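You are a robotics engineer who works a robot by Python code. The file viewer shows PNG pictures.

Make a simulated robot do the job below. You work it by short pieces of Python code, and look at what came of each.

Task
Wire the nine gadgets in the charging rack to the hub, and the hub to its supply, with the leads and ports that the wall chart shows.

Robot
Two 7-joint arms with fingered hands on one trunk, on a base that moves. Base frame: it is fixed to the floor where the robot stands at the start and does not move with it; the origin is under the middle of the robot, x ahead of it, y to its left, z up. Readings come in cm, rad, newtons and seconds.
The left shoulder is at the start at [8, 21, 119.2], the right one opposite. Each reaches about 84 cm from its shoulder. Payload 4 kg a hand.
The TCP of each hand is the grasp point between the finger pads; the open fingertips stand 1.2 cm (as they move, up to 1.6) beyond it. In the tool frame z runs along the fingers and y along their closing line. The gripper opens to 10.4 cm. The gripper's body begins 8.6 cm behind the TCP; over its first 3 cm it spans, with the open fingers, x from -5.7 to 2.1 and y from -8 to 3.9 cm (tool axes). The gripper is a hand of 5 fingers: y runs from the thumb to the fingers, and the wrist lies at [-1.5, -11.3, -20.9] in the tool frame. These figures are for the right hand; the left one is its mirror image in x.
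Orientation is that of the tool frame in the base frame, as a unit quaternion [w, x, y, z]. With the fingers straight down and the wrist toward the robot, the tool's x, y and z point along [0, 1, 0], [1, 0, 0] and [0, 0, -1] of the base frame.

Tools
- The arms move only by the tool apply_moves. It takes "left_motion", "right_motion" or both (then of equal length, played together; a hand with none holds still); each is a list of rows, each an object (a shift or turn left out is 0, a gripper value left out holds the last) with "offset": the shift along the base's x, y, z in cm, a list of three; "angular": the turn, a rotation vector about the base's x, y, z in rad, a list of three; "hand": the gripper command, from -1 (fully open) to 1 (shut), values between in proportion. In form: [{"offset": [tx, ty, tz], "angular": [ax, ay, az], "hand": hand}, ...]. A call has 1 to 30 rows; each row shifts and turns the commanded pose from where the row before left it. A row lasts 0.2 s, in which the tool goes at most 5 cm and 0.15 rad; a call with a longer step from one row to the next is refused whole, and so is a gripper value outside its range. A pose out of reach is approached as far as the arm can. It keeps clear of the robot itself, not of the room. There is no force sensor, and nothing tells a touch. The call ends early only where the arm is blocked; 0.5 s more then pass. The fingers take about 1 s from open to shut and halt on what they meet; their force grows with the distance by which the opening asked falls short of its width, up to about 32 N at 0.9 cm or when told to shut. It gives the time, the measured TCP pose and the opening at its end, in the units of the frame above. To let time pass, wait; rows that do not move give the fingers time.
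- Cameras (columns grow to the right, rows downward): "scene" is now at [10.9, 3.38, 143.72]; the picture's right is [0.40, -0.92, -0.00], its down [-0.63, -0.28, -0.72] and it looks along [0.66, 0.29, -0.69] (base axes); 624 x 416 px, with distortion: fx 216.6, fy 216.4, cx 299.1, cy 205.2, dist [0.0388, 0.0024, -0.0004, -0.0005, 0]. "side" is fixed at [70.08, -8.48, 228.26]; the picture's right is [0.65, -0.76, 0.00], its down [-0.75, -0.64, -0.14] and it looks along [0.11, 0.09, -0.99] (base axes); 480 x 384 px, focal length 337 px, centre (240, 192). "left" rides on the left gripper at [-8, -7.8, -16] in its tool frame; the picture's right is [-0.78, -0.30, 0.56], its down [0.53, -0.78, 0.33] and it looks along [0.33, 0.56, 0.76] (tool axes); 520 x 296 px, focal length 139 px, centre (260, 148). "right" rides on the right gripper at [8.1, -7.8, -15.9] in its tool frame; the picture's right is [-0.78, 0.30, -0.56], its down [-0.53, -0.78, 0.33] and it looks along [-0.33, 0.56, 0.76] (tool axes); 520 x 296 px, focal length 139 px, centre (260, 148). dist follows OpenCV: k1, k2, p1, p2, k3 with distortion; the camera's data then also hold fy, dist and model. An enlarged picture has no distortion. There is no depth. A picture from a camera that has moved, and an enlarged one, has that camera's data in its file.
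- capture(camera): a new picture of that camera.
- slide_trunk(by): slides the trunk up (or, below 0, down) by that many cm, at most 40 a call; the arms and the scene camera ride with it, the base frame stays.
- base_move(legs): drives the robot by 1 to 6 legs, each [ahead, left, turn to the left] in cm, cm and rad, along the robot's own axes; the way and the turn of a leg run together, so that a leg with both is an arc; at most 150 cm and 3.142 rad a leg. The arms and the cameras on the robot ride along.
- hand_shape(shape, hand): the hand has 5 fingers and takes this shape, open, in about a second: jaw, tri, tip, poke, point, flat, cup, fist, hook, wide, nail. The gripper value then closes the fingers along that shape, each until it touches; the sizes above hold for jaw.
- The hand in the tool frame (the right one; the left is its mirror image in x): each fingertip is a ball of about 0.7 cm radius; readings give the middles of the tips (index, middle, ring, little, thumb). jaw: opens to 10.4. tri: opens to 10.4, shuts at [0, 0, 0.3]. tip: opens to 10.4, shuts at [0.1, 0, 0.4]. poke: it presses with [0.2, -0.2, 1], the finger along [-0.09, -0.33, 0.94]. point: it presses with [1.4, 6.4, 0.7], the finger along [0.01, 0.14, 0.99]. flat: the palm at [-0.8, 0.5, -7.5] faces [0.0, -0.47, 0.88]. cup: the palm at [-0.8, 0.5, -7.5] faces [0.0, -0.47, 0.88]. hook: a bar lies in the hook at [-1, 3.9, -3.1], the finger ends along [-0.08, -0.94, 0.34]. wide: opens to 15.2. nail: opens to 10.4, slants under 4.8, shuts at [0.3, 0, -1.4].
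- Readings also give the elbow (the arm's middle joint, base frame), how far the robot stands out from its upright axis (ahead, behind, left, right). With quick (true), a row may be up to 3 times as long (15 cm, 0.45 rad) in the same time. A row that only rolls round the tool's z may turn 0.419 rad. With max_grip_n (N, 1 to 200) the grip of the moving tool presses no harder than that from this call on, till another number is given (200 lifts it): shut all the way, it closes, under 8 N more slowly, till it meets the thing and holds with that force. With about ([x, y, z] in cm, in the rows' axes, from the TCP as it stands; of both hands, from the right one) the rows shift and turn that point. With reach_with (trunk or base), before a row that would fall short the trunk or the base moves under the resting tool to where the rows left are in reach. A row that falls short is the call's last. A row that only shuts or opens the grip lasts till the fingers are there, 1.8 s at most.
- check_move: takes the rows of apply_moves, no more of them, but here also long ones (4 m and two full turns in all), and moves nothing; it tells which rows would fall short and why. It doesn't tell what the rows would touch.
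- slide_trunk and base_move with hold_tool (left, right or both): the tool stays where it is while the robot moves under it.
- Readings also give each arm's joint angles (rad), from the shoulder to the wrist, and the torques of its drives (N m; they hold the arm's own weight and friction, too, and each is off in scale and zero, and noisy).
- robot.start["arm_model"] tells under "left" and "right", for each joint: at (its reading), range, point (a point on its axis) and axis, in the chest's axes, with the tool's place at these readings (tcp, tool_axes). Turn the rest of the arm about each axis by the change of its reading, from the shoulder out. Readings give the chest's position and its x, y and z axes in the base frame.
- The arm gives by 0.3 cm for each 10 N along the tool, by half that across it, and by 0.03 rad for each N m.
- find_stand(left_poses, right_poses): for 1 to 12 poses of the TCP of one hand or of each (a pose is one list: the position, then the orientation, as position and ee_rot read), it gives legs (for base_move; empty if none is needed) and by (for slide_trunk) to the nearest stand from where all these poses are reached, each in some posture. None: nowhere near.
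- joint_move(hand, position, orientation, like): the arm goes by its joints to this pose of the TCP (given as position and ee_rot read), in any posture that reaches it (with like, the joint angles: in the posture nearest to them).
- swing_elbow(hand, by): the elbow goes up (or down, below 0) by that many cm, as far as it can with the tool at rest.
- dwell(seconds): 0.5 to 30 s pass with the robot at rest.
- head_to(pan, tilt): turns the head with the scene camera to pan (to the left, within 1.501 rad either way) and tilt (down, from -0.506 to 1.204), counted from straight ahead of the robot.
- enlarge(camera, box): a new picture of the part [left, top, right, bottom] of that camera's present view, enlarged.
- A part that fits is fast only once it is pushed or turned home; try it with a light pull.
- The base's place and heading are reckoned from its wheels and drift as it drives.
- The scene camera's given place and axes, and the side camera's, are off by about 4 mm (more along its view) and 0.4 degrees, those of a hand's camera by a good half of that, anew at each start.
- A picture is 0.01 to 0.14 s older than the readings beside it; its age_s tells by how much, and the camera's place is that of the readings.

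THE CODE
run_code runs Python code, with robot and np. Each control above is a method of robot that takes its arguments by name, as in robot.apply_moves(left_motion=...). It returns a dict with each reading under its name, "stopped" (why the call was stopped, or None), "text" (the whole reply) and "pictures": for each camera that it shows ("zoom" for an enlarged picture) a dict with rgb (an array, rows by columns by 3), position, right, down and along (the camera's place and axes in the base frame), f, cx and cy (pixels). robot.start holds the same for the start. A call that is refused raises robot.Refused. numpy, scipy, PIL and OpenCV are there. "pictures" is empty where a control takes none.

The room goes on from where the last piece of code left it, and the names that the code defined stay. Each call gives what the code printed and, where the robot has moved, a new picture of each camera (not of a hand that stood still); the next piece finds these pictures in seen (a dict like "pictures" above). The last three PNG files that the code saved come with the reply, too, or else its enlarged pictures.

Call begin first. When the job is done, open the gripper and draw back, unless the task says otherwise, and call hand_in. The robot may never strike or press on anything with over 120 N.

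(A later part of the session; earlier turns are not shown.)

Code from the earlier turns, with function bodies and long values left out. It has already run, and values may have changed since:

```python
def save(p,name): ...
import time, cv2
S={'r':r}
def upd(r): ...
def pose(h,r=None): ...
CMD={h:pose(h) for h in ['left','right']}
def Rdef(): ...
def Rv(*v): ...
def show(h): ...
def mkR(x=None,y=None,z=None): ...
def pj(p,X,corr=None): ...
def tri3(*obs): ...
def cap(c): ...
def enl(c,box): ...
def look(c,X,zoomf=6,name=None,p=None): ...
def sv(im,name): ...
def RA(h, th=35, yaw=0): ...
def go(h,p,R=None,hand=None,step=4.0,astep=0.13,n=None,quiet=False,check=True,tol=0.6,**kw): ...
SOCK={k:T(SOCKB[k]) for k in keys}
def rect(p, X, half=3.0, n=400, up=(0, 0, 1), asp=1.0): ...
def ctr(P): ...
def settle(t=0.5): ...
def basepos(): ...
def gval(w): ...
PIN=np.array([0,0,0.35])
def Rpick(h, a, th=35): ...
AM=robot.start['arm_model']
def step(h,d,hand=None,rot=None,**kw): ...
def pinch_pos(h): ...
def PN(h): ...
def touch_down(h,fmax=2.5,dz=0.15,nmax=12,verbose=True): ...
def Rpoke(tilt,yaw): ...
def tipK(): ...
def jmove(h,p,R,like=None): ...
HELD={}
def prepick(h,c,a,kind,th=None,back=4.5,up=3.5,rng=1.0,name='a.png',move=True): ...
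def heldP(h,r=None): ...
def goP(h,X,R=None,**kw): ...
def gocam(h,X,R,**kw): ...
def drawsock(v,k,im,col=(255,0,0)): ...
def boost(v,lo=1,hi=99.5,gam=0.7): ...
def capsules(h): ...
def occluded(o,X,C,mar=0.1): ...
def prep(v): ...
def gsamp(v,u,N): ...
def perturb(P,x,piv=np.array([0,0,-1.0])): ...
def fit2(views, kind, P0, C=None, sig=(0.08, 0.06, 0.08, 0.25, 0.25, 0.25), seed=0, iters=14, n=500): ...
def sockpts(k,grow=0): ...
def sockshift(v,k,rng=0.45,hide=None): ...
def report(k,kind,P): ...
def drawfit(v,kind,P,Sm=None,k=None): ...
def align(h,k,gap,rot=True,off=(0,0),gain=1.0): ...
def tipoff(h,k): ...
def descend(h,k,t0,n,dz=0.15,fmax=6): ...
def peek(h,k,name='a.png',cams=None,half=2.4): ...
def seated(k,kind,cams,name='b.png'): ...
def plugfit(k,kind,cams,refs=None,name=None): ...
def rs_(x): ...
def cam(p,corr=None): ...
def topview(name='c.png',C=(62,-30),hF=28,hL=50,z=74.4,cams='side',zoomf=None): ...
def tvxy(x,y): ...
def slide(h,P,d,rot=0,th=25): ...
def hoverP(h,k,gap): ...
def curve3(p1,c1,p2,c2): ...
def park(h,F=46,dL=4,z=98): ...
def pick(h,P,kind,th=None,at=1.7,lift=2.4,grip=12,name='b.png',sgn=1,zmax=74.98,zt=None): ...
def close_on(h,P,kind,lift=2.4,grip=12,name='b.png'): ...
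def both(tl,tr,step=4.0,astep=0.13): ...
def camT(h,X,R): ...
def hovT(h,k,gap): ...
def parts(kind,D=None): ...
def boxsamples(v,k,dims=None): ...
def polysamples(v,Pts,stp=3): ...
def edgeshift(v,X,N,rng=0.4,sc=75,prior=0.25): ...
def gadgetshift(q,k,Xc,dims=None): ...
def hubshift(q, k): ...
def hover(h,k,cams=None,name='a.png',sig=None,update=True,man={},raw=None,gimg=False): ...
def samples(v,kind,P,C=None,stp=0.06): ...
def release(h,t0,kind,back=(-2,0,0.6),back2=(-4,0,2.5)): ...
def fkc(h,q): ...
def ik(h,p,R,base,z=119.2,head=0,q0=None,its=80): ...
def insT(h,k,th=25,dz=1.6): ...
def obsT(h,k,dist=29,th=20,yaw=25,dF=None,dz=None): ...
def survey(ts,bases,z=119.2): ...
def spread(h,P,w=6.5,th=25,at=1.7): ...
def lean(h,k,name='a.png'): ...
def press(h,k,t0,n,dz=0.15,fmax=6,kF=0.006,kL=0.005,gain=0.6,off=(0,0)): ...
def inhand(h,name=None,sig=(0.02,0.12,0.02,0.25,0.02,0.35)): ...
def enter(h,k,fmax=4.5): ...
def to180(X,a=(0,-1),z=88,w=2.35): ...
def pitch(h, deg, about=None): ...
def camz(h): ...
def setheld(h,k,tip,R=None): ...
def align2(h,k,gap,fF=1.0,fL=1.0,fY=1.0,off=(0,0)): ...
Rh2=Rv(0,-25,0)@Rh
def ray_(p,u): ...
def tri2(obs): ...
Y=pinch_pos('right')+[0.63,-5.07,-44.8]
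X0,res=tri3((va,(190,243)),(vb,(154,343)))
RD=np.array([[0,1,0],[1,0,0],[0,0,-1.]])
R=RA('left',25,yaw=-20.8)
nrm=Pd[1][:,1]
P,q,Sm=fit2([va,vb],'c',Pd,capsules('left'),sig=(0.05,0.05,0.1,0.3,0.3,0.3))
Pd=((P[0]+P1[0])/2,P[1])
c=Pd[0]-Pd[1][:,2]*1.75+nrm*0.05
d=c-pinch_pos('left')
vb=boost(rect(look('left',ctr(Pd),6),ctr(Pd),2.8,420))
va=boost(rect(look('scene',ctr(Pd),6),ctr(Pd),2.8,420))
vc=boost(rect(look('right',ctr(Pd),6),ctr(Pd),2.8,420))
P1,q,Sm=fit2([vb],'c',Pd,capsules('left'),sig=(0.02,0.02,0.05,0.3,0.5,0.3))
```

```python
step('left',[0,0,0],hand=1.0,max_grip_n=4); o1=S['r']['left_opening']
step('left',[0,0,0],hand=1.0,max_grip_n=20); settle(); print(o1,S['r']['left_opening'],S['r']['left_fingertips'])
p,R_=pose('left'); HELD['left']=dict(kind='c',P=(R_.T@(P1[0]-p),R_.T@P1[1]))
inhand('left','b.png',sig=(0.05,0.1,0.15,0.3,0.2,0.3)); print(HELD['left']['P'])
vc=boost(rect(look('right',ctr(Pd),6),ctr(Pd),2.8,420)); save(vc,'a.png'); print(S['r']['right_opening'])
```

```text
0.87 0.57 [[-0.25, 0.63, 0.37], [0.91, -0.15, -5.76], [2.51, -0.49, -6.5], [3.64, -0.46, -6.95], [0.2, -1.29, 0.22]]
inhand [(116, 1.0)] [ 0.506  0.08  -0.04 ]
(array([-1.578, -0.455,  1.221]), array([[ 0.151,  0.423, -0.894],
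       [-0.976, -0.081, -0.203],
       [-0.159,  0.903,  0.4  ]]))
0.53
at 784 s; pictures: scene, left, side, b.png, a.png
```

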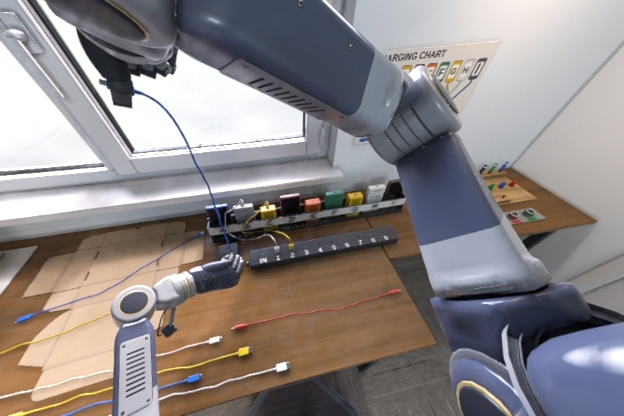

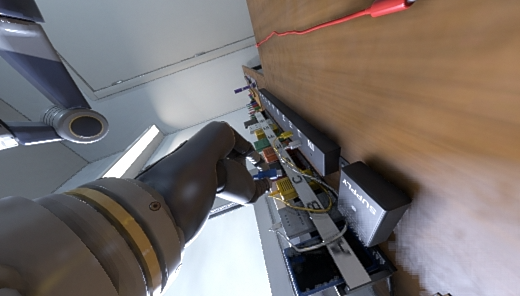

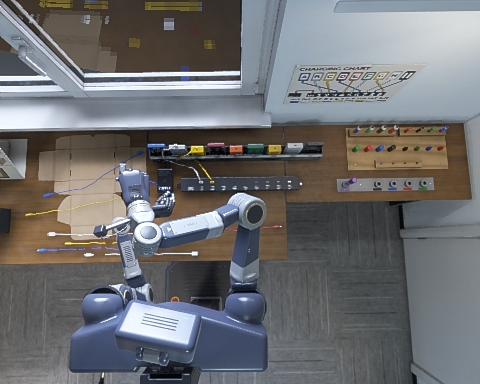

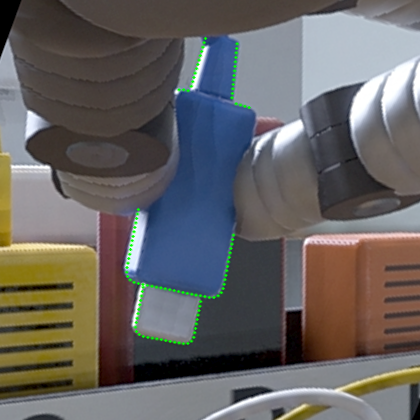

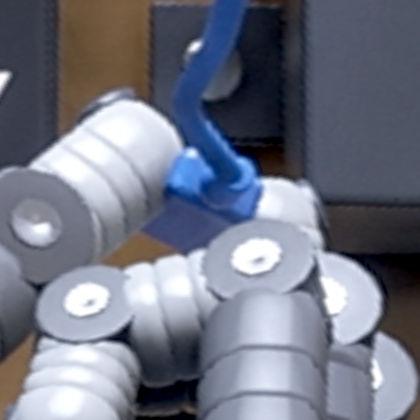

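```python
def Rup(h,yaw=0,th=25):
    t=np.radians(th); return Rv(0,0,yaw)@mkR(y=[0,1 if h=='left' else -1,0],z=[np.cos(t),0,np.sin(t)])
def Rroll(h,roll,yaw=0,th=25):
    # RA rolled about the forward axis: 0 plug down, 90 plug level, 180 plug up
    s=-1 if h=='left' else 1
    return Rv(0,0,yaw)@Rv(s*roll,0,0)@RA(h,th)
print(np.round(Rroll('left',180)-Rup('left'),3))
b=basepos()[0]; zc=S['r']['chest position'][2]; q=np.array(S['r']['left_joint angles'])
wayL=[([66,-14,96],Rroll('left',30,-25)),([66,-10,108],Rroll('left',90,-30)),([68,-14,122],Rroll('left',140,-40)),([68,-22,134],Rroll('left',180,-45))]
for X,R in wayL:
    q,e,m,el=ik('left',X,R,b,zc,q0=q); print(X,q.round(2),round(e,2),round(m,2),el.round(0))
print(AM['left']['range'])
```

```text
[[ 0.  0.  0.]
 [ 0.  0. -0.]
 [ 0.  0.  0.]]
[66, -14, 96] [ 0.8   0.24 -0.26  1.6   1.68 -1.72 -2.21] 0.0 0.29 [31. -7. 90.]
[66, -10, 108] [ 0.65  0.21 -0.05  1.54  2.22 -1.45 -1.44] 0.0 0.56 [31. -8. 89.]
[68, -14, 122] [ 0.37  0.12 -0.09  2.01  2.02 -0.53 -0.48] 0.0 0.55 [ 29. -10.  89.]
[68, -22, 134] [-0.62  0.68  0.35  2.3  -0.2  -1.    1.66] 0.0 0.27 [ 41. -22.  95.]
[[-1.8675, 1.8675], [-1.15192, 2.16421], [-2.56563, 2.56563], [0.03491, 2.56563], [-2.86234, 2.86234], [-2.00713, 2.00713], [-3.00197, 3.00197]]
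at 784 s; pictures: none, as the robot has not moved
```

```python
def TP(h,X,R):
    pn=PN(h) if S['r'][h+'_shape']=='nail' else PIN
    return (np.array(X,float)-R@pn,R)
both(TP('left',[66,-17,93],Rroll('left',25,-25)),TP('right',[64,-36,122],Rh2),step=3)
both(TP('left',[67,-14,106],Rroll('left',80,-30)),TP('right',[65,-40,110],Rroll('right',90,10)@np.eye(3)),step=3)
settle(); print(S['r']['left_opening'],S['r']['right_opening'])
```

```text
left p [ 65.7   -16.627  93.04 ] err [-0.039  0.183 -0.094] rot err deg [ 0.506  0.101 -0.388] open 0.31 q [ 0.333  0.161  0.232  1.637  1.518 -1.768 -2.327]
right p [ 64.489 -35.63  120.75 ] err [-0.105 -0.044  0.025] rot err deg [0.036 0.027 0.016] open 0.49 q [ 0.571  1.56  -0.88   2.169  0.901 -1.6    1.398]
left p [ 66.646 -13.693 105.9  ] err [-0.152  0.022 -0.126] rot err deg [ 0.251 -0.324 -0.255] open 0.28 q [ 0.293  0.225  0.314  1.527  2.073 -1.566 -1.569]
right p [ 66.15  -39.259 110.   ] err [-0.164  0.089  0.   ] rot err deg [0.077 0.282 0.205] open 0.0 q [ 1.777  0.37  -2.094  1.953 -0.04   0.501  0.457]
0.28 0.0
at 791 s; pictures: scene, right, left, side
```

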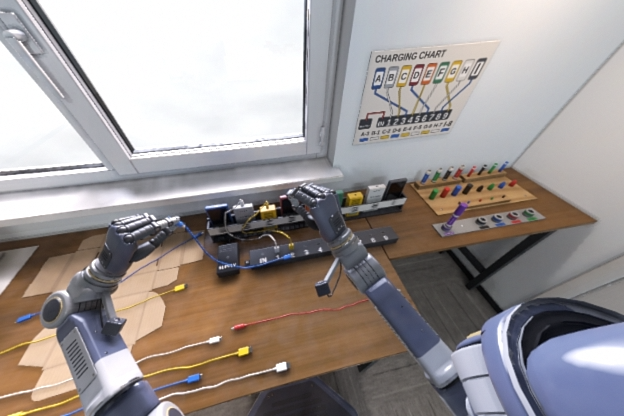

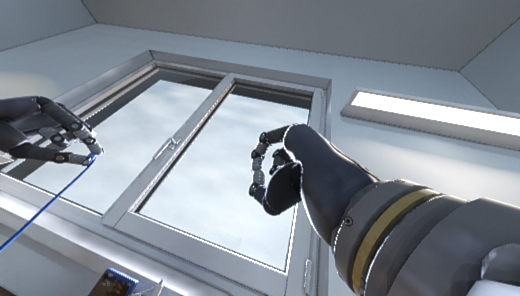

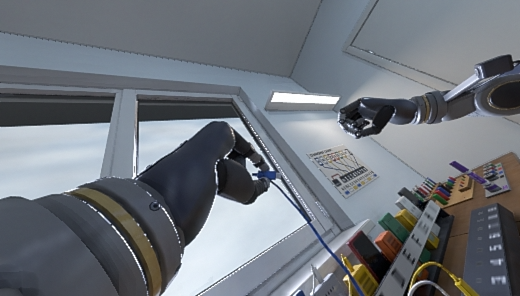

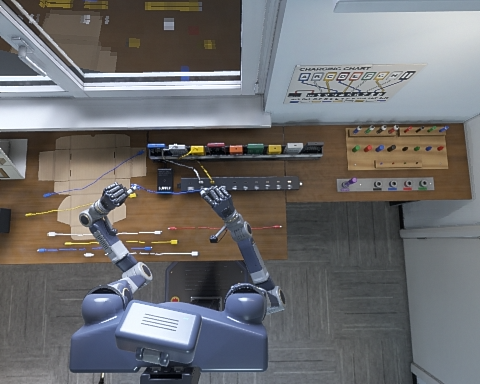

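```python
HELD.pop('right',None)
X=pinch_pos('left'); va=boost(rect(look('left',X,6),X,3,400)); vb=boost(rect(look('right',X,6),X,3,400)); vc=boost(rect(look('scene',X,6),X,3,400)); sv(np.hstack([va['rgb'],vb['rgb'],vc['rgb']]),'a.png')
q=look('scene',np.array([72,-30,80.]),3.5,name='b.png'); print(S['r']['left_fingertips'])
```

```text
[[-0.22, 0.74, 0.47], [0.92, -0.12, -5.86], [2.51, -0.49, -6.5], [3.64, -0.46, -6.95], [0.51, -1.19, 0.26]]
at 791 s; pictures: a.png, b.png
```

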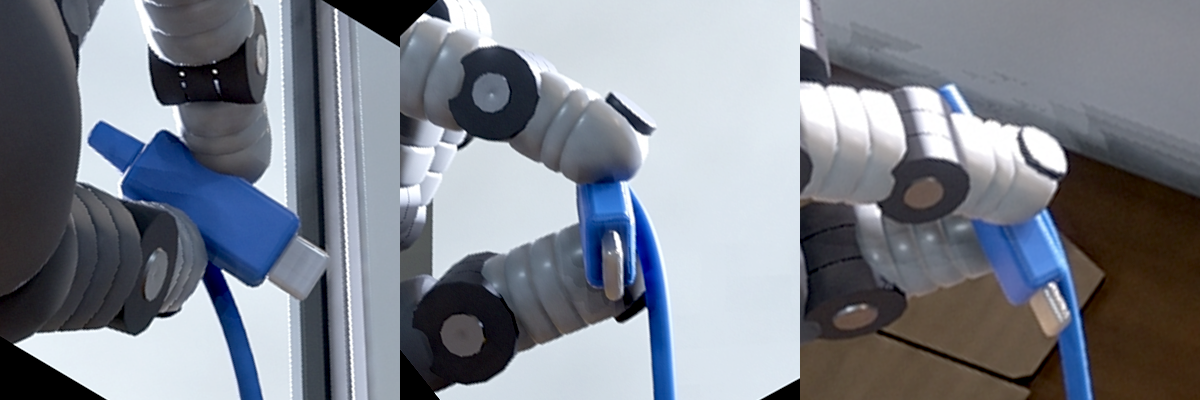

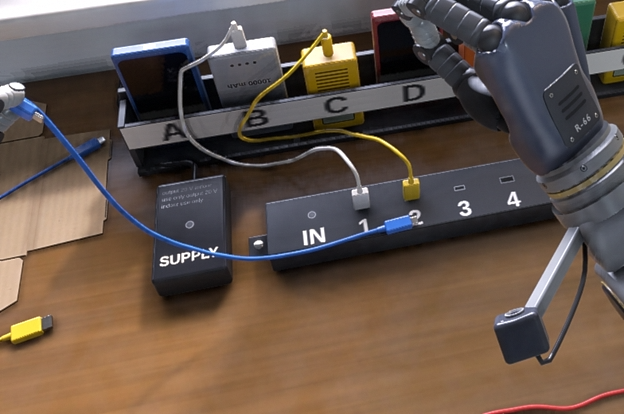

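```python
step('left',[0,0,0],hand=1.0,max_grip_n=9)
step('right',[-2,-4,0],hand=gval(2.4)); park('right',F=36,dL=22,z=100)
go('left',*TP('left',[62,-25,117],Rroll('left',80,-35)),step=3)
go('left',*TP('left',[61,-40,124],Rroll('left',80,-45)),step=2.5)
go('left',*TP('left',[61,-58,124],Rroll('left',80,-55)),step=2); settle()
robot.dwell(seconds=1); print(S['r']['left_opening'],pinch_pos('left'))
Y=pinch_pos('left')+[0,0,-44]
va=boost(rect(look('scene',Y,5),Y,8,400)); vb=boost(rect(look('right',Y,3),Y,8,400)); sv(np.hstack([va['rgb'],vb['rgb']]),'a.png')
```

```text
NOT MOVED: right hand would fall short: row 6, 7, 8, 9, 10 (row 6: the arm would meet the robot's body; short by 2.5 cm and 0.087 rad; another posture of the arm reaches the last pose; with reach_with the robot looks for a place from which the rows are in reach)
right fingertips at the last pose, as now bent (base frame): [[93.9, -17.9, 101.9], [92.8, -21.2, 104.3], [93.8, -22.8, 105.1], [94.5, -23.7, 105.5], [91.7, -20.9, 100.7]]
Traceback (most recent call last):
  File "code147", line 2, in <module>
    step('right',[-2,-4,0],hand=gval(2.4)); park('right',F=36,dL=22,z=100)
                                            ~~~~^^^^^^^^^^^^^^^^^^^^^^^^^^
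  File "code86", line 4, in park
    go(h,[b[0]+F,b[1]+s*(22+dL),z],Rv(0,0,-s*10)@Rv(0,-20,0)@Rdef(),quiet=True)
    ~~^^^^^^^^^^^^^^^^^^^^^^^^^^^^^^^^^^^^^^^^^^^^^^^^^^^^^^^^^^^^^^^^^^^^^^^^^
  File "code14", line 9, in go
    print('NOT MOVED:',t); raise RuntimeError('reach')
                           ^^^^^^^^^^^^^^^^^^^^^^^^^^^
RuntimeError: reach
at 793 s; pictures: scene, right, left, side
```

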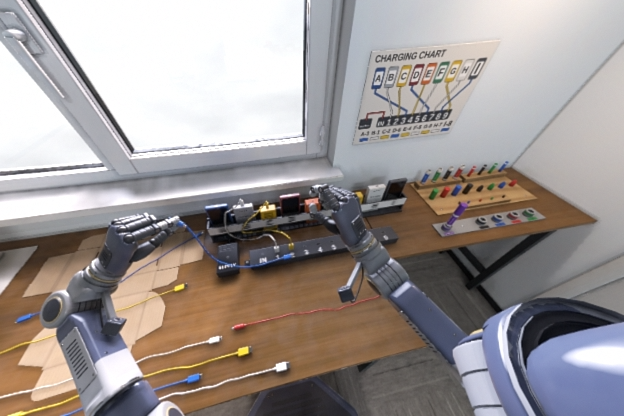

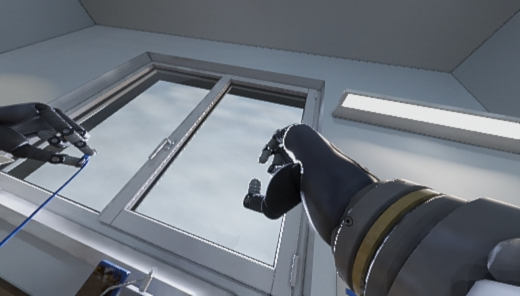

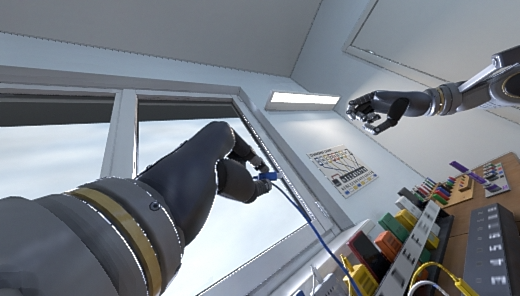

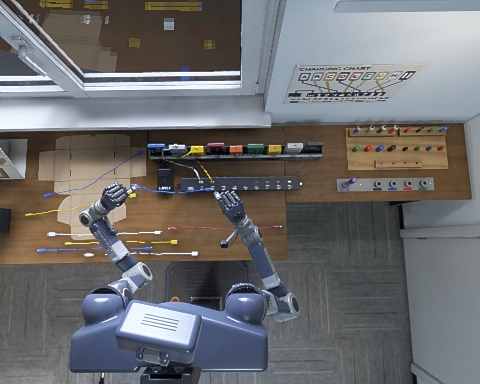

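```python
QP=np.array([0.564,0.534,-1.049,2.161,0.164,-1.264,0.819])
Rp=Rv(0,0,10)@Rv(0,-20,0)@Rdef(); b=basepos()[0]
q,e,m,el=ik('right',[64,-80,103],Rp,b,S['r']['chest position'][2],q0=QP); print(q,e,m,el)
jmove('right',np.array([64,-80,103.]),Rp,like=q)
go('left',*TP('left',[62,-25,117],Rroll('left',80,-35)),step=3)
go('left',*TP('left',[61,-40,124],Rroll('left',80,-45)),step=2.5)
go('left',*TP('left',[61,-58,124],Rroll('left',80,-55)),step=2); settle()
upd(robot.dwell(seconds=1)); print(S['r']['left_opening'],pinch_pos('left'))
Y=pinch_pos('left')+[0,0,-44]
va=boost(rect(look('scene',Y,5),Y,8,400)); vb=boost(rect(look('right',Y,3),Y,8,400)); sv(np.hstack([va['rgb'],vb['rgb']]),'a.png')
```

```text
[ 1.36   0.771 -0.455  1.689  1.143 -1.575 -0.571] 2.491027006023831e-14 0.432434892111748 [ 30.88  -72.439  96.294]
right p [ 64.065 -80.028 103.15 ] err [ 0.065 -0.028  0.15 ] rot err deg [0.262 0.231 0.09 ] open 2.31 q [ 1.381  0.784 -0.51   1.695  1.169 -1.546 -0.552]
left p [ 61.692 -24.499 116.93 ] err [-0.132  0.2   -0.096] rot err deg [-0.033 -0.018  0.067] open 0.01 q [ 0.119  0.155  0.188  2.005  1.976 -1.189 -1.292]
left p [ 60.707 -39.405 123.74 ] err [-0.171  0.268 -0.286] rot err deg [ 0.17  -0.455  0.077] open 0.01 q [-0.169  0.412 -0.051  1.991  1.688 -0.846 -1.114]
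left p [ 60.858 -57.463 123.93 ] err [-0.08   0.194 -0.096] rot err deg [ 0.395 -0.172  0.422] open 0.01 q [-0.511  0.696 -0.173  1.543  1.785 -0.623 -1.391]
0.01 [ 61.171 -57.864 123.392]
at 808 s; pictures: scene, right, left, side, a.png
```

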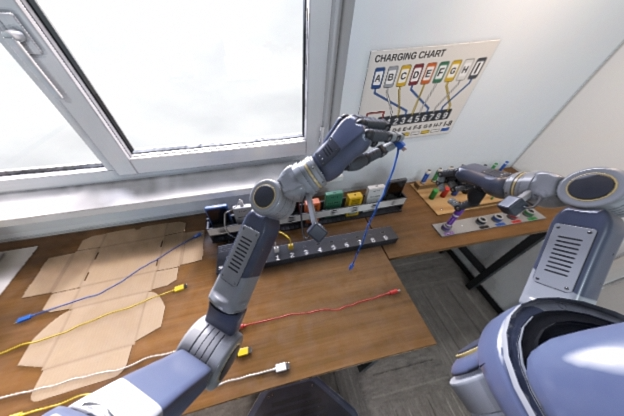

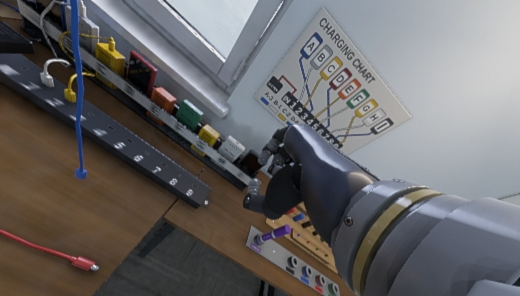

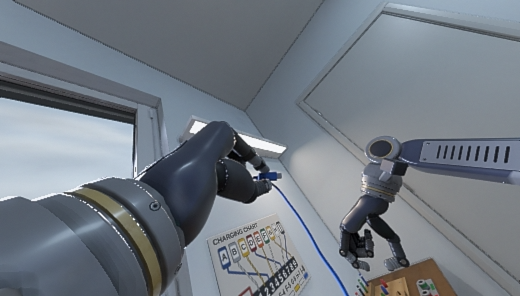

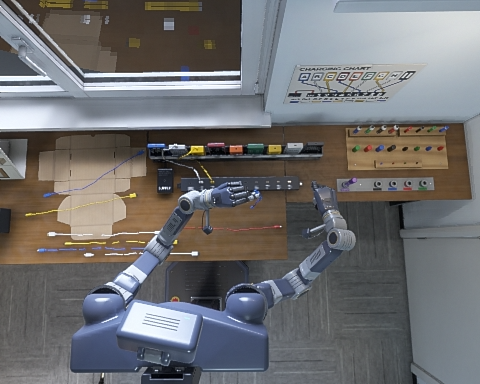

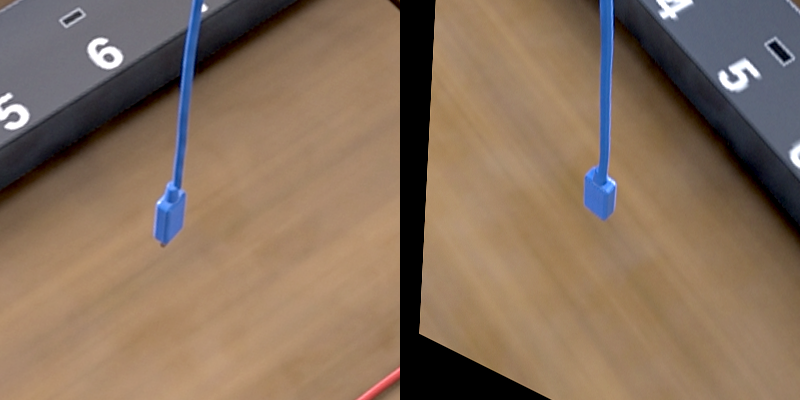

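```python
X,res=tri3((va,(168,215)),(vb,(600,195)) if False else (vb,(200,195))); print(X,res)
off=X-pinch_pos('left'); print(off)
R55=Rroll('left',80,-55)
def hangto(p,R=R55,**kw): return go('left',*TP('left',np.array(p)-off,R),quiet=True,**kw)
hangto([58.5,-65,X[2]],step=1.2); settle()
hangto([58.5,-65,76.2],step=1.0)
hangto([61,-65,73.8],step=0.8)
hangto([63.5,-64,72.0],step=0.8); settle()
q=look('scene',np.array([60,-63,75.]),5,name='a.png'); print(S['r']['left_opening'])
```

```text
[ 61.929 -56.965  77.893] [0.151, 0.151]
[  0.757   0.899 -45.499]
0.01
at 818 s; pictures: scene, left, side, a.png
```

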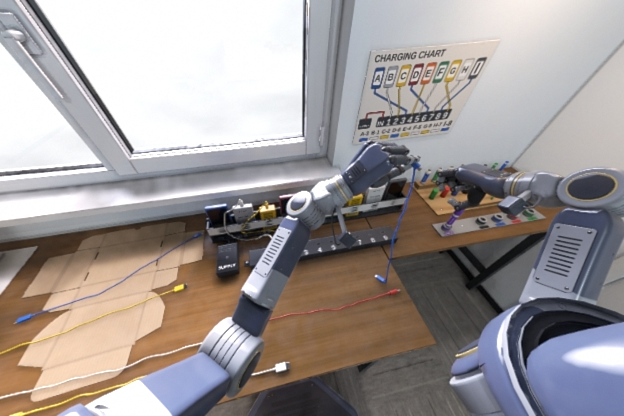

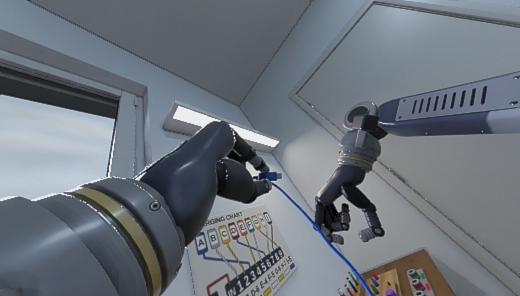

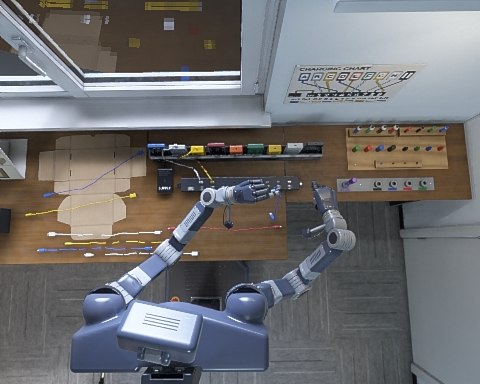

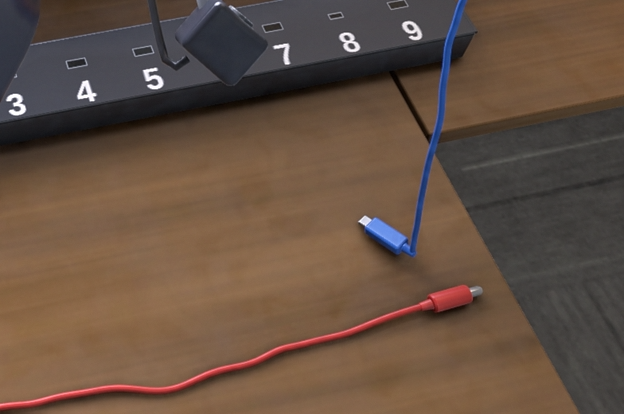

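```python
go('left',*TP('left',[62,-50,108],Rroll('left',80,-45)),step=3,quiet=True)
RL=Rpick('left',(0.5,-0.87),25)
go('left',*TP('left',[62,-34,95],Rv(0,-25,0)@Rpick('left',(0,-1),25)),step=3,quiet=True)
go('left',*TP('left',[62,-21,85],Rpick('left',(0,-1),25)),step=3,quiet=True)
go('left',*TP('left',[61.5,-10,79],RL),step=2); settle()
X=pinch_pos('left'); va=boost(rect(look('left',X,6),X,3,400)); vc=boost(rect(look('scene',X,6),X,3,400)); sv(np.hstack([va['rgb'],vc['rgb']]),'a.png')
topview('c.png',(62,-38),16,38)
```

```text
left p [61.279 -9.697 79.07 ] err [-0.147  0.175 -0.247] rot err deg [ 0.39   0.257 -0.101] open 0.01 q [ 0.342 -0.288 -0.056  2.012  0.199 -0.995  0.342]
at 828 s; pictures: scene, left, side, a.png, c.png
```

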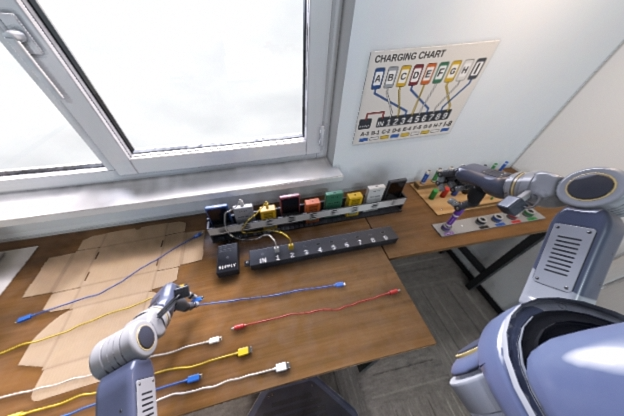

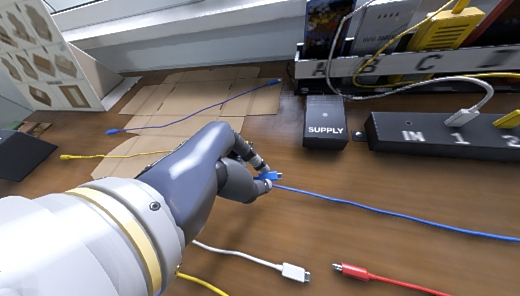

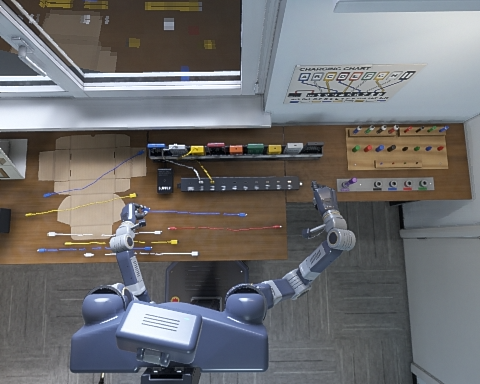

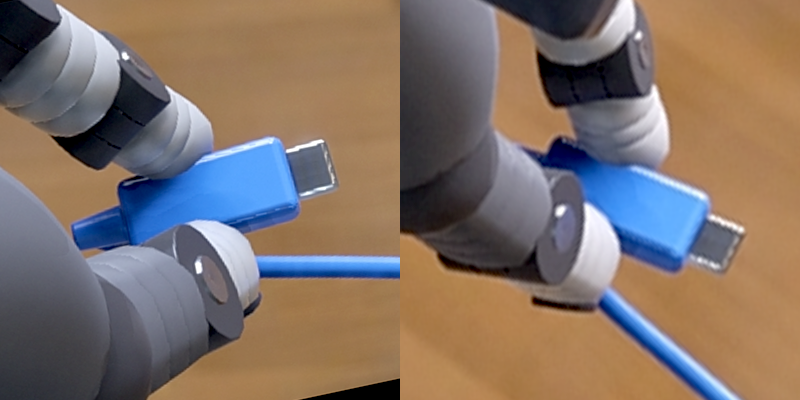

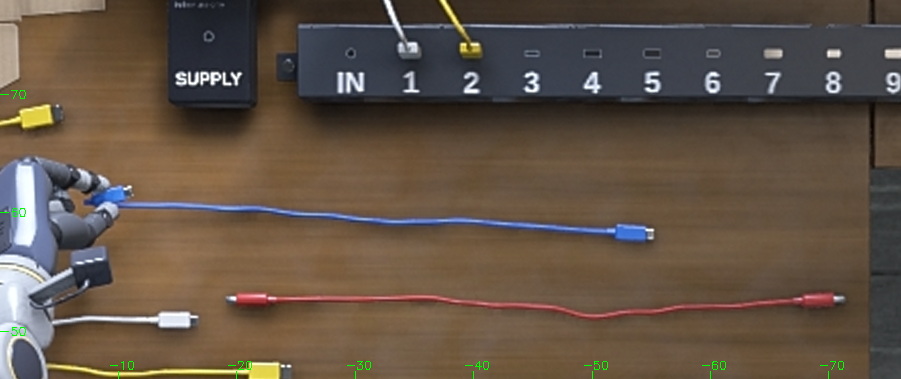

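```python
RL=Rpick('left',(0.95,-0.3),25)
go('left',*TP('left',[62.5,-10,77],RL),step=2)
go('left',*TP('left',[62.5,-10,75.9],RL),step=2,quiet=True)
t0=touch_down('left',fmax=2.0,nmax=6,verbose=False); print(pinch_pos('left'))
step('left',[0,0,0],hand=gval(2.6)); step('left',[0,0,4],n=3); HELD.pop('left',None)
go('left',[62,-2,92],Rpick('left',(0.5,-0.87),25),quiet=True); park('left')
upd(robot.hand_shape(shape='nail',hand='left')); step('left',[0,0,0],hand=gval(2.4),max_grip_n=12); settle()
topview('c.png',(62,-38),16,38)
```

```text
left p [62.353 -9.865 77.28 ] err [-0.006  0.09  -0.037] rot err deg [ 0.128  0.22  -0.398] open 0.01 q [ 0.487 -0.243 -0.618  1.878 -0.74  -1.196  1.606]
[ 62.272 -10.429  74.935]
at 842 s; pictures: scene, left, side, c.png
```

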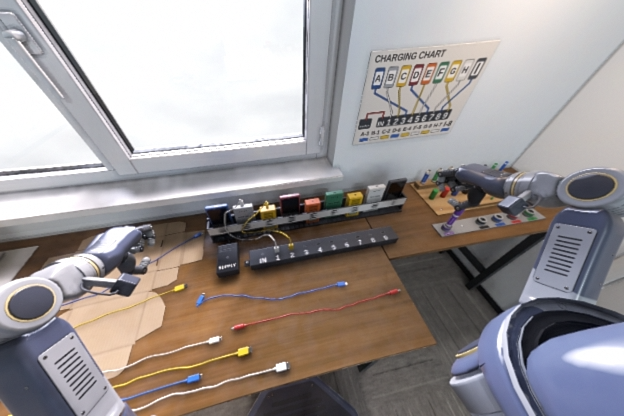

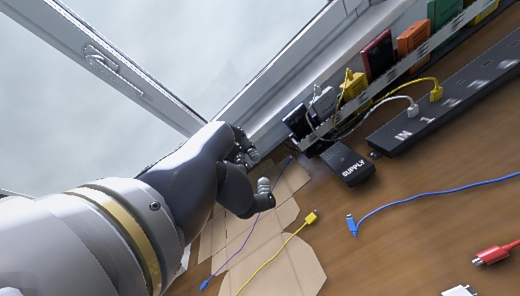

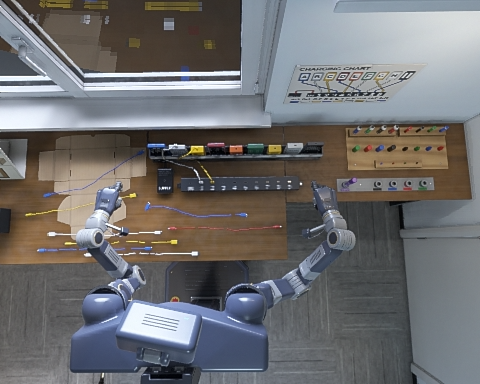

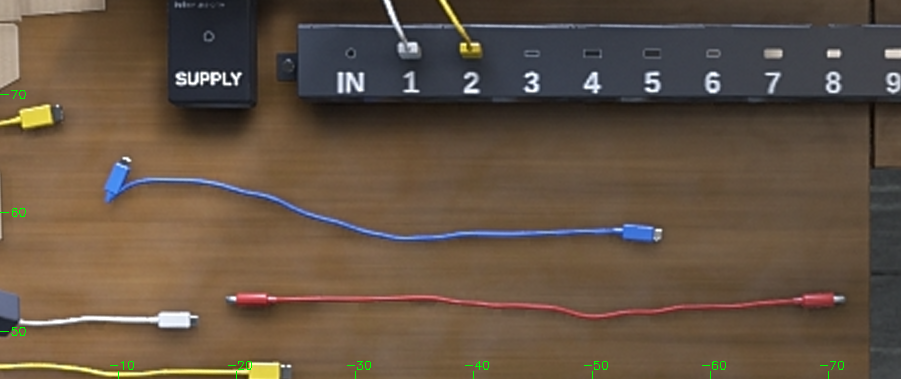

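```python
step('right',[0,0,0],hand=gval(1.0))
goP('right',[66,-55,95],RA('right',25),quiet=True)
go('left',[66,-12,98],Rv(0,0,-20)@RA('left',35),quiet=True)
both(obsT('left','3',dF=-9,dist=28),TP('right',[72.3,-45,82],RA('right',25))); settle()
Xp=pinch_pos('right')
pl=cap('left'); pr=cap('right')
def boxfor(p,X,z=6):
    u=pj(p,X)+0.5; H,W=p['rgb'].shape[:2]; hw=W/2/z; hh=H/2/z; return [u[0]-hw,u[1]-hh,u[0]+hw,u[1]+hh]
bl=boxfor(pl,Xp); br=boxfor(pr,SOCK['3'])
ql0=enl('left',bl); qr0=enl('right',br)
def frozen(q,q0): 
    d=dict(q0); d['rgb']=q['rgb']; return d
vl0=rect(ql0,Xp,2,300); vr0=rect(qr0,SOCK['3']+[-1.2,0,0],2,300)
def tshift(a,b,box):
    x0,y0,x1,y1=box; g=lambda im: cv2.GaussianBlur(cv2.cvtColor(im,cv2.COLOR_RGB2GRAY),(0,0),1.2).astype(np.float32)
    m=cv2.matchTemplate(g(b),g(a)[y0:y1,x0:x1],cv2.TM_CCOEFF_NORMED); i,j=np.unravel_index(m.argmax(),m.shape)
    def sub(l,c,r): return 0.5*(l-r)/(l-2*c+r)
    try: return np.array([j+sub(*m[i,j-1:j+2])-x0,i+sub(*m[i-1:i+2,j])-y0])/75
    except: return np.array([np.nan,np.nan])
c0=CMD['right'][0].copy(); r0=pinch_pos('right'); log=[]
for d in [(0,0,0),(0,0,-0.15),(0,0,-0.15),(0.05,0,0),(0.05,0,0),(-0.05,0,0),(-0.05,0,0),(0,0.05,0),(0,0.05,0),(0,-0.05,0),(0,-0.05,0),(0,-0.1,0),(0,0.1,0),(-0.1,0,0),(0.1,0,0),(0,0,-0.4),(0,0,0.4)]:
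    step('right',d)
    vl=rect(frozen(enl('left',bl),ql0),Xp,2,300); vr=rect(frozen(enl('right',br),qr0),SOCK['3']+[-1.2,0,0],2,300)
    sl=tshift(vl0['rgb'],vl['rgb'],(100,100,220,200)); sr=tshift(vr0['rgb'],vr['rgb'],(70,130,230,190))
    print('cmd',(CMD['right'][0]-c0).round(2),'read',(pinch_pos('right')-r0).round(2),'leftcam(-x=F,-y=z)',(-sl).round(3),'rightcam(x=L,y=z)',sr.round(3))
sv(np.hstack([vl0['rgb'],vr0['rgb']]),'a.png')
```

```text
left p [ 76.422 -31.241  89.9  ] err [-0.389  0.347 -0.093] rot err deg [0.298 0.044 0.117] open 2.46 q [ 0.344  0.33  -0.487  1.501  1.257 -1.059 -2.492]
right p [ 73.658 -45.006  81.44 ] err [-0.049 -0.006 -0.147] rot err deg [0.21  0.135 0.213] open 1.03 q [ 1.054  0.005 -0.96   1.592  1.098 -0.871 -2.525]
cmd [0. 0. 0.] read [ 0.    0.   -0.01] leftcam(-x=F,-y=z) [-0.003  0.002] rightcam(x=L,y=z) [0.005 0.011]
cmd [ 0.    0.   -0.15] read [ 0.03 -0.03  0.  ] leftcam(-x=F,-y=z) [ 0.012 -0.068] rightcam(x=L,y=z) [ 0.01  -0.049]
cmd [ 0.   0.  -0.3] read [ 0.04  0.01 -0.18] leftcam(-x=F,-y=z) [-0.041 -0.234] rightcam(x=L,y=z) [-0.027 -0.229]
cmd [ 0.05  0.   -0.3 ] read [ 0.04  0.01 -0.18] leftcam(-x=F,-y=z) [-0.042 -0.296] rightcam(x=L,y=z) [-0.04  -0.276]
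cmd [ 0.1  0.  -0.3] read [ 0.09 -0.02 -0.41] leftcam(-x=F,-y=z) [-0.017 -0.311] rightcam(x=L,y=z) [-0.105 -0.303]
cmd [ 0.05  0.   -0.3 ] read [ 0.09 -0.01 -0.39] leftcam(-x=F,-y=z) [ 0.008 -0.348] rightcam(x=L,y=z) [-0.161 -0.343]
cmd [ 0.   0.  -0.3] read [-0.1  -0.07 -0.12] leftcam(-x=F,-y=z) [-0.031 -0.309] rightcam(x=L,y=z) [-0.084 -0.292]
cmd [ 0.    0.05 -0.3 ] read [-0.08 -0.07 -0.17] leftcam(-x=F,-y=z) [-0.081 -0.308] rightcam(x=L,y=z) [-0.07  -0.305]
cmd [ 0.   0.1 -0.3] read [-0.1  -0.08 -0.3 ] leftcam(-x=F,-y=z) [-0.08  -0.357] rightcam(x=L,y=z) [-0.041 -0.337]
cmd [ 0.    0.05 -0.3 ] read [-0.1  -0.08 -0.3 ] leftcam(-x=F,-y=z) [-0.08  -0.357] rightcam(x=L,y=z) [-0.036 -0.338]
cmd [ 0.   0.  -0.3] read [-0.13 -0.22 -0.25] leftcam(-x=F,-y=z) [-0.11  -0.336] rightcam(x=L,y=z) [-0.059 -0.326]
cmd [ 0.  -0.1 -0.3] read [-0.13 -0.22 -0.25] leftcam(-x=F,-y=z) [-0.139 -0.292] rightcam(x=L,y=z) [-0.103 -0.309]
cmd [ 0.   0.  -0.3] read [-0.13 -0.22 -0.25] leftcam(-x=F,-y=z) [-0.136 -0.296] rightcam(x=L,y=z) [-0.098 -0.312]
cmd [-0.1  0.  -0.3] read [-0.18  0.03 -0.17] leftcam(-x=F,-y=z) [-0.187 -0.291] rightcam(x=L,y=z) [-0.038 -0.304]
cmd [ 0.   0.  -0.3] read [-0.04  0.05 -0.16] leftcam(-x=F,-y=z) [-0.181 -0.293] rightcam(x=L,y=z) [-0.067 -0.31 ]
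cmd [ 0.   0.  -0.7] read [ 0.01 -0.11 -0.65] leftcam(-x=F,-y=z) [-0.011 -0.756] rightcam(x=L,y=z) [-0.118 -0.704]
cmd [ 0.   0.  -0.3] read [ 0.02 -0.13 -0.4 ] leftcam(-x=F,-y=z) [-0.048 -0.421] rightcam(x=L,y=z) [-0.134 -0.407]
at 861 s; pictures: scene, right, left, side, a.png
```

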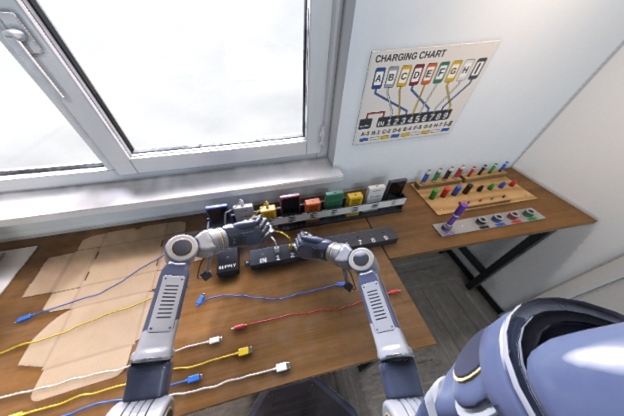

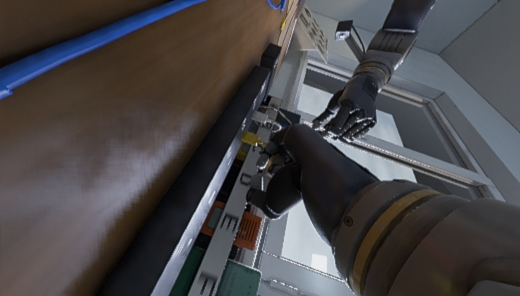

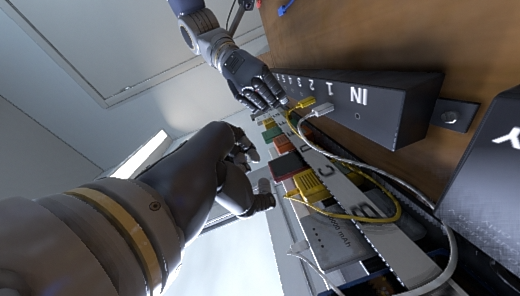

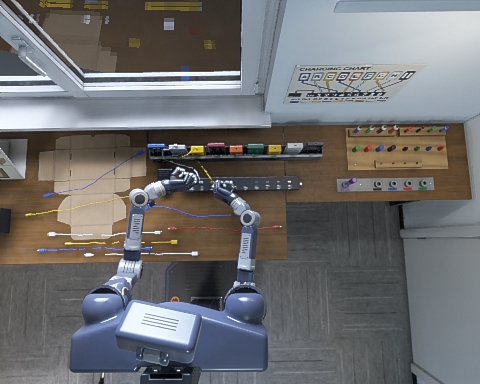

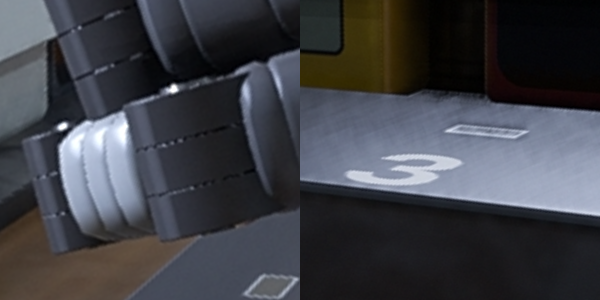

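```python
QRA2=np.array(S['r']['right_joint angles'])
step('left',[-4,8,4]); step('right',[-5,-3,6]); goP('right',[64,-55,96],RA('right',35),quiet=True)
c=np.array([58.2,-54.0])
to180(c)
P=prepick('right',c,(0,-1),'c',rng=1.5)
```

```text
ik [ 0.28  1.53 -2.    1.27  1.99 -1.84 -2.04] 0.0 0.17 [ 56. -63. 119.]
ik low [ 0.32  1.16 -2.01  0.99  1.63 -1.73 -2.23] 0.0 0.28
right p [ 58.191 -49.694  88.02 ] err [-0.009 -0.194  0.02 ] rot err deg [ 0.176 -0.007 -0.216] open 2.31 q [ 0.265  1.536 -1.99   1.272  1.998 -1.845 -2.033]
right p [ 58.089 -50.038  77.03 ] err [-0.111 -0.124  0.062] rot err deg [0.035 0.379 0.068] open 2.31 q [ 0.185  1.3   -2.096  1.045  1.861 -1.703 -2.149]
plug mid [ 58.205 -53.84   74.375] dir deg -95.6 [(132, 0.009, 0.97)]
at 869 s; pictures: scene, right, left, side, a.png
```

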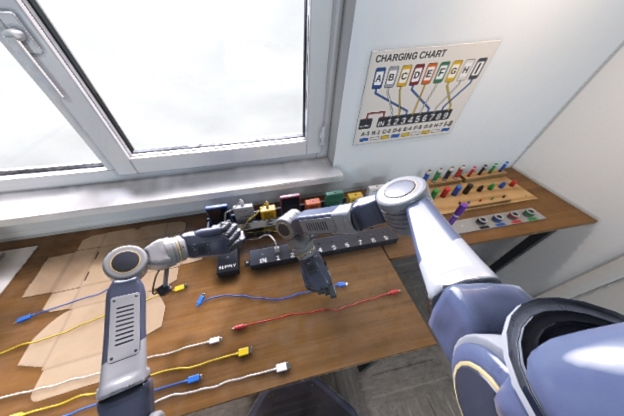

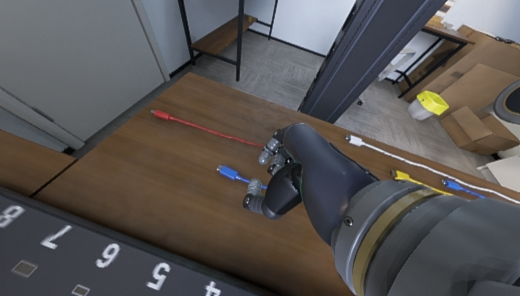

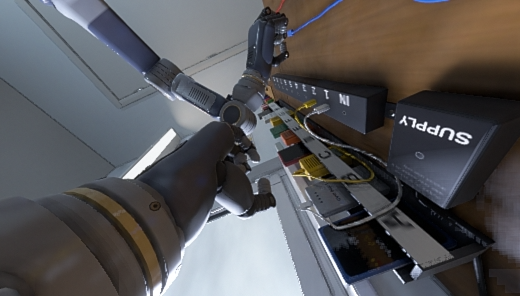

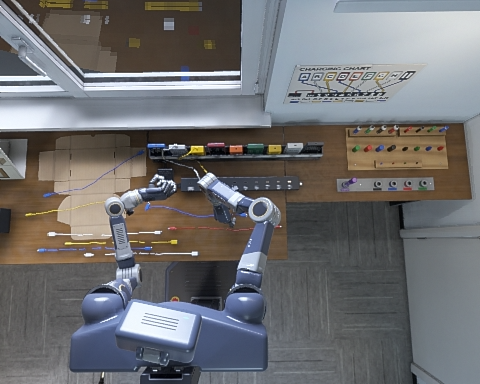

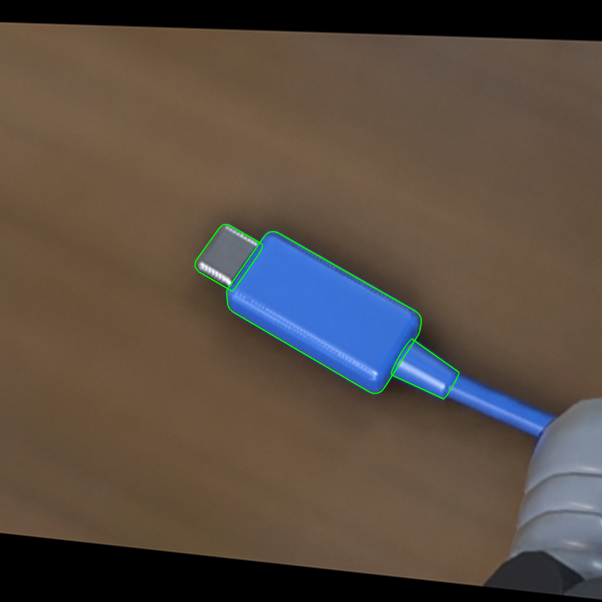

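```python
ok=pick('right',P,'c',at=1.7,grip=11)
assert ok
goP('right',[60,-63,78],step=2.5,quiet=True)
goP('right',[61,-58,88],quiet=True)
goP('right',[64,-50,91],RA('right',27),astep=0.14)
print(S['r']['right_elbow'],S['r']['right_opening'])
if S['r']['right_joint angles'][5]>-0.5:
    upd(robot.swing_elbow(hand='right',by=-15)); show('right')
goP('right',[72.3,-45,85],quiet=True); settle(); inhand('right')
both(obsT('left','3',dF=-9,dist=28), hovT('right','3',1.1)); settle()
r=hover('right','3')
```

```text
touch at [ 58.307 -53.412  74.834] aim [ 58.244 -53.442  74.85 ] [ 0.5 -0.6  7.1]
opening 0.79 0.68 [0.49, 1.02, -1.28] [0.29, -1.38, -1.46]
right p [ 65.34  -50.006  90.56 ] err [-0.051 -0.006  0.022] rot err deg [-0.022 -0.271 -0.03 ] open 0.66 q [ 1.639  1.044 -2.1    2.059  1.232 -0.236 -1.677]
[72.4, -43.72, 104.52] 0.66
right p [ 65.334 -50.013  90.54 ] err [-0.058 -0.013  0.002] rot err deg [-0.022 -0.271 -0.03 ] open 0.66 q [ 1.862  0.721 -2.026  2.051  1.283 -0.579 -1.974]
inhand [(120, 0.88)] [ 0.267 -0.003  0.102]
left p [ 76.697 -31.402  89.83 ] err [-0.115  0.187 -0.163] rot err deg [ 0.431 -0.045  0.089] open 2.46 q [ 0.347  0.344 -0.497  1.487  1.264 -1.049 -2.494]
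right p [ 74.175 -44.833  80.5  ] err [-0.123 -0.025 -0.096] rot err deg [-0.017  0.171 -0.   ] open 0.76 q [ 1.288  0.614 -1.841  1.555  1.377 -0.295 -2.112]
  right ref score 0.84 shift cm [-0.15  -0.048]
  left ref score 0.95 shift cm [ 0.111 -0.021]
  fit [(119, 1.0), (85, 0.69)] moved [0.278 0.25  0.047] opening 0.76
tip-sock [0.336 0.081 1.111]  lean of tip F -5.1 L -0.9 yaw 3.3
at 890 s; pictures: scene, right, left, side, b.png, a.png
```

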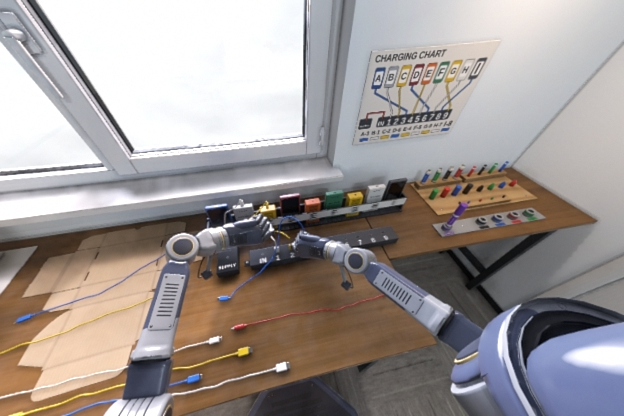

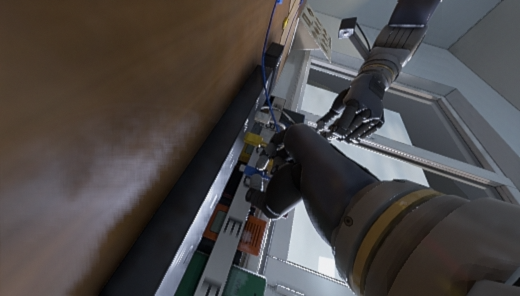

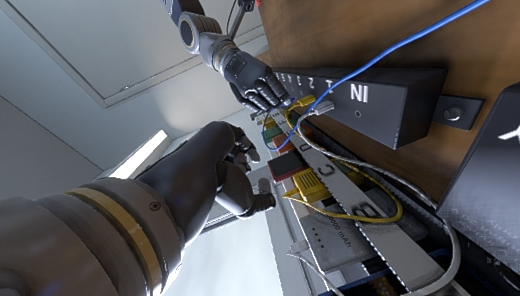

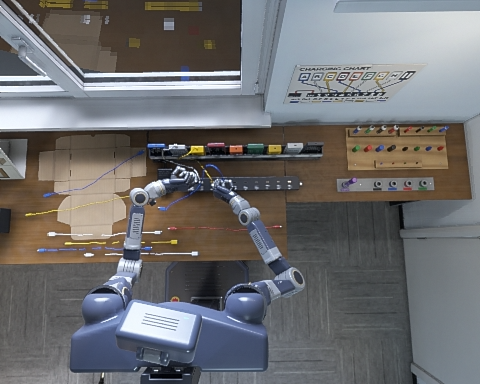

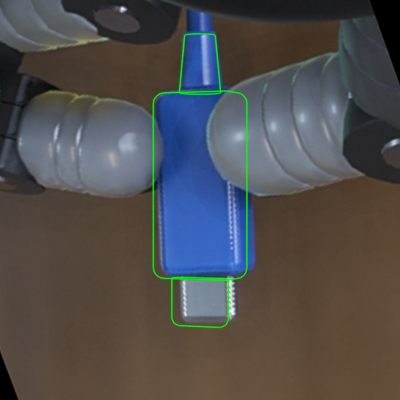

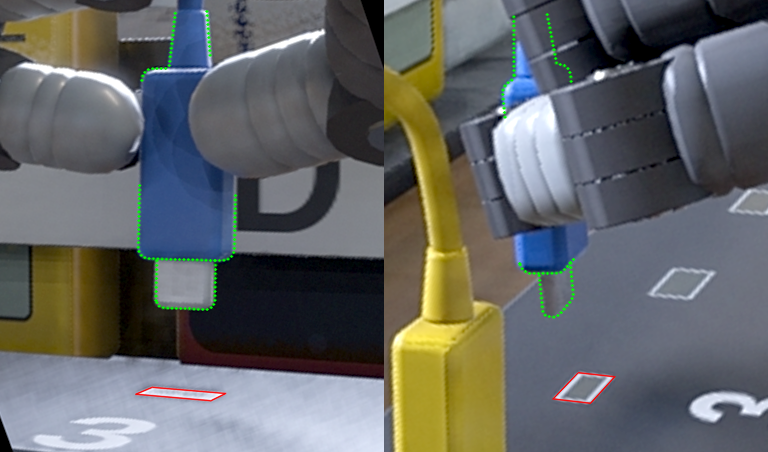

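```python
align2('right','3',0.35,fF=0.4)
r=hover('right','3',sig=(0.04,0.03,0.05,0.15,0.15,0.15),raw='b.png')
```

```text
right ref score 0.7 shift cm [0.005 0.064]
  left ref score 0.92 shift cm [ 0.093 -0.016]
  fit [(122, 1.0), (79, 0.89)] moved [ 0.039 -0.129 -0.079] opening 0.61
tip-sock [0.037 0.031 0.333]  lean of tip F -3.5 L -0.5 yaw -1.5
at 891 s; pictures: scene, right, side, a.png, b.png
```

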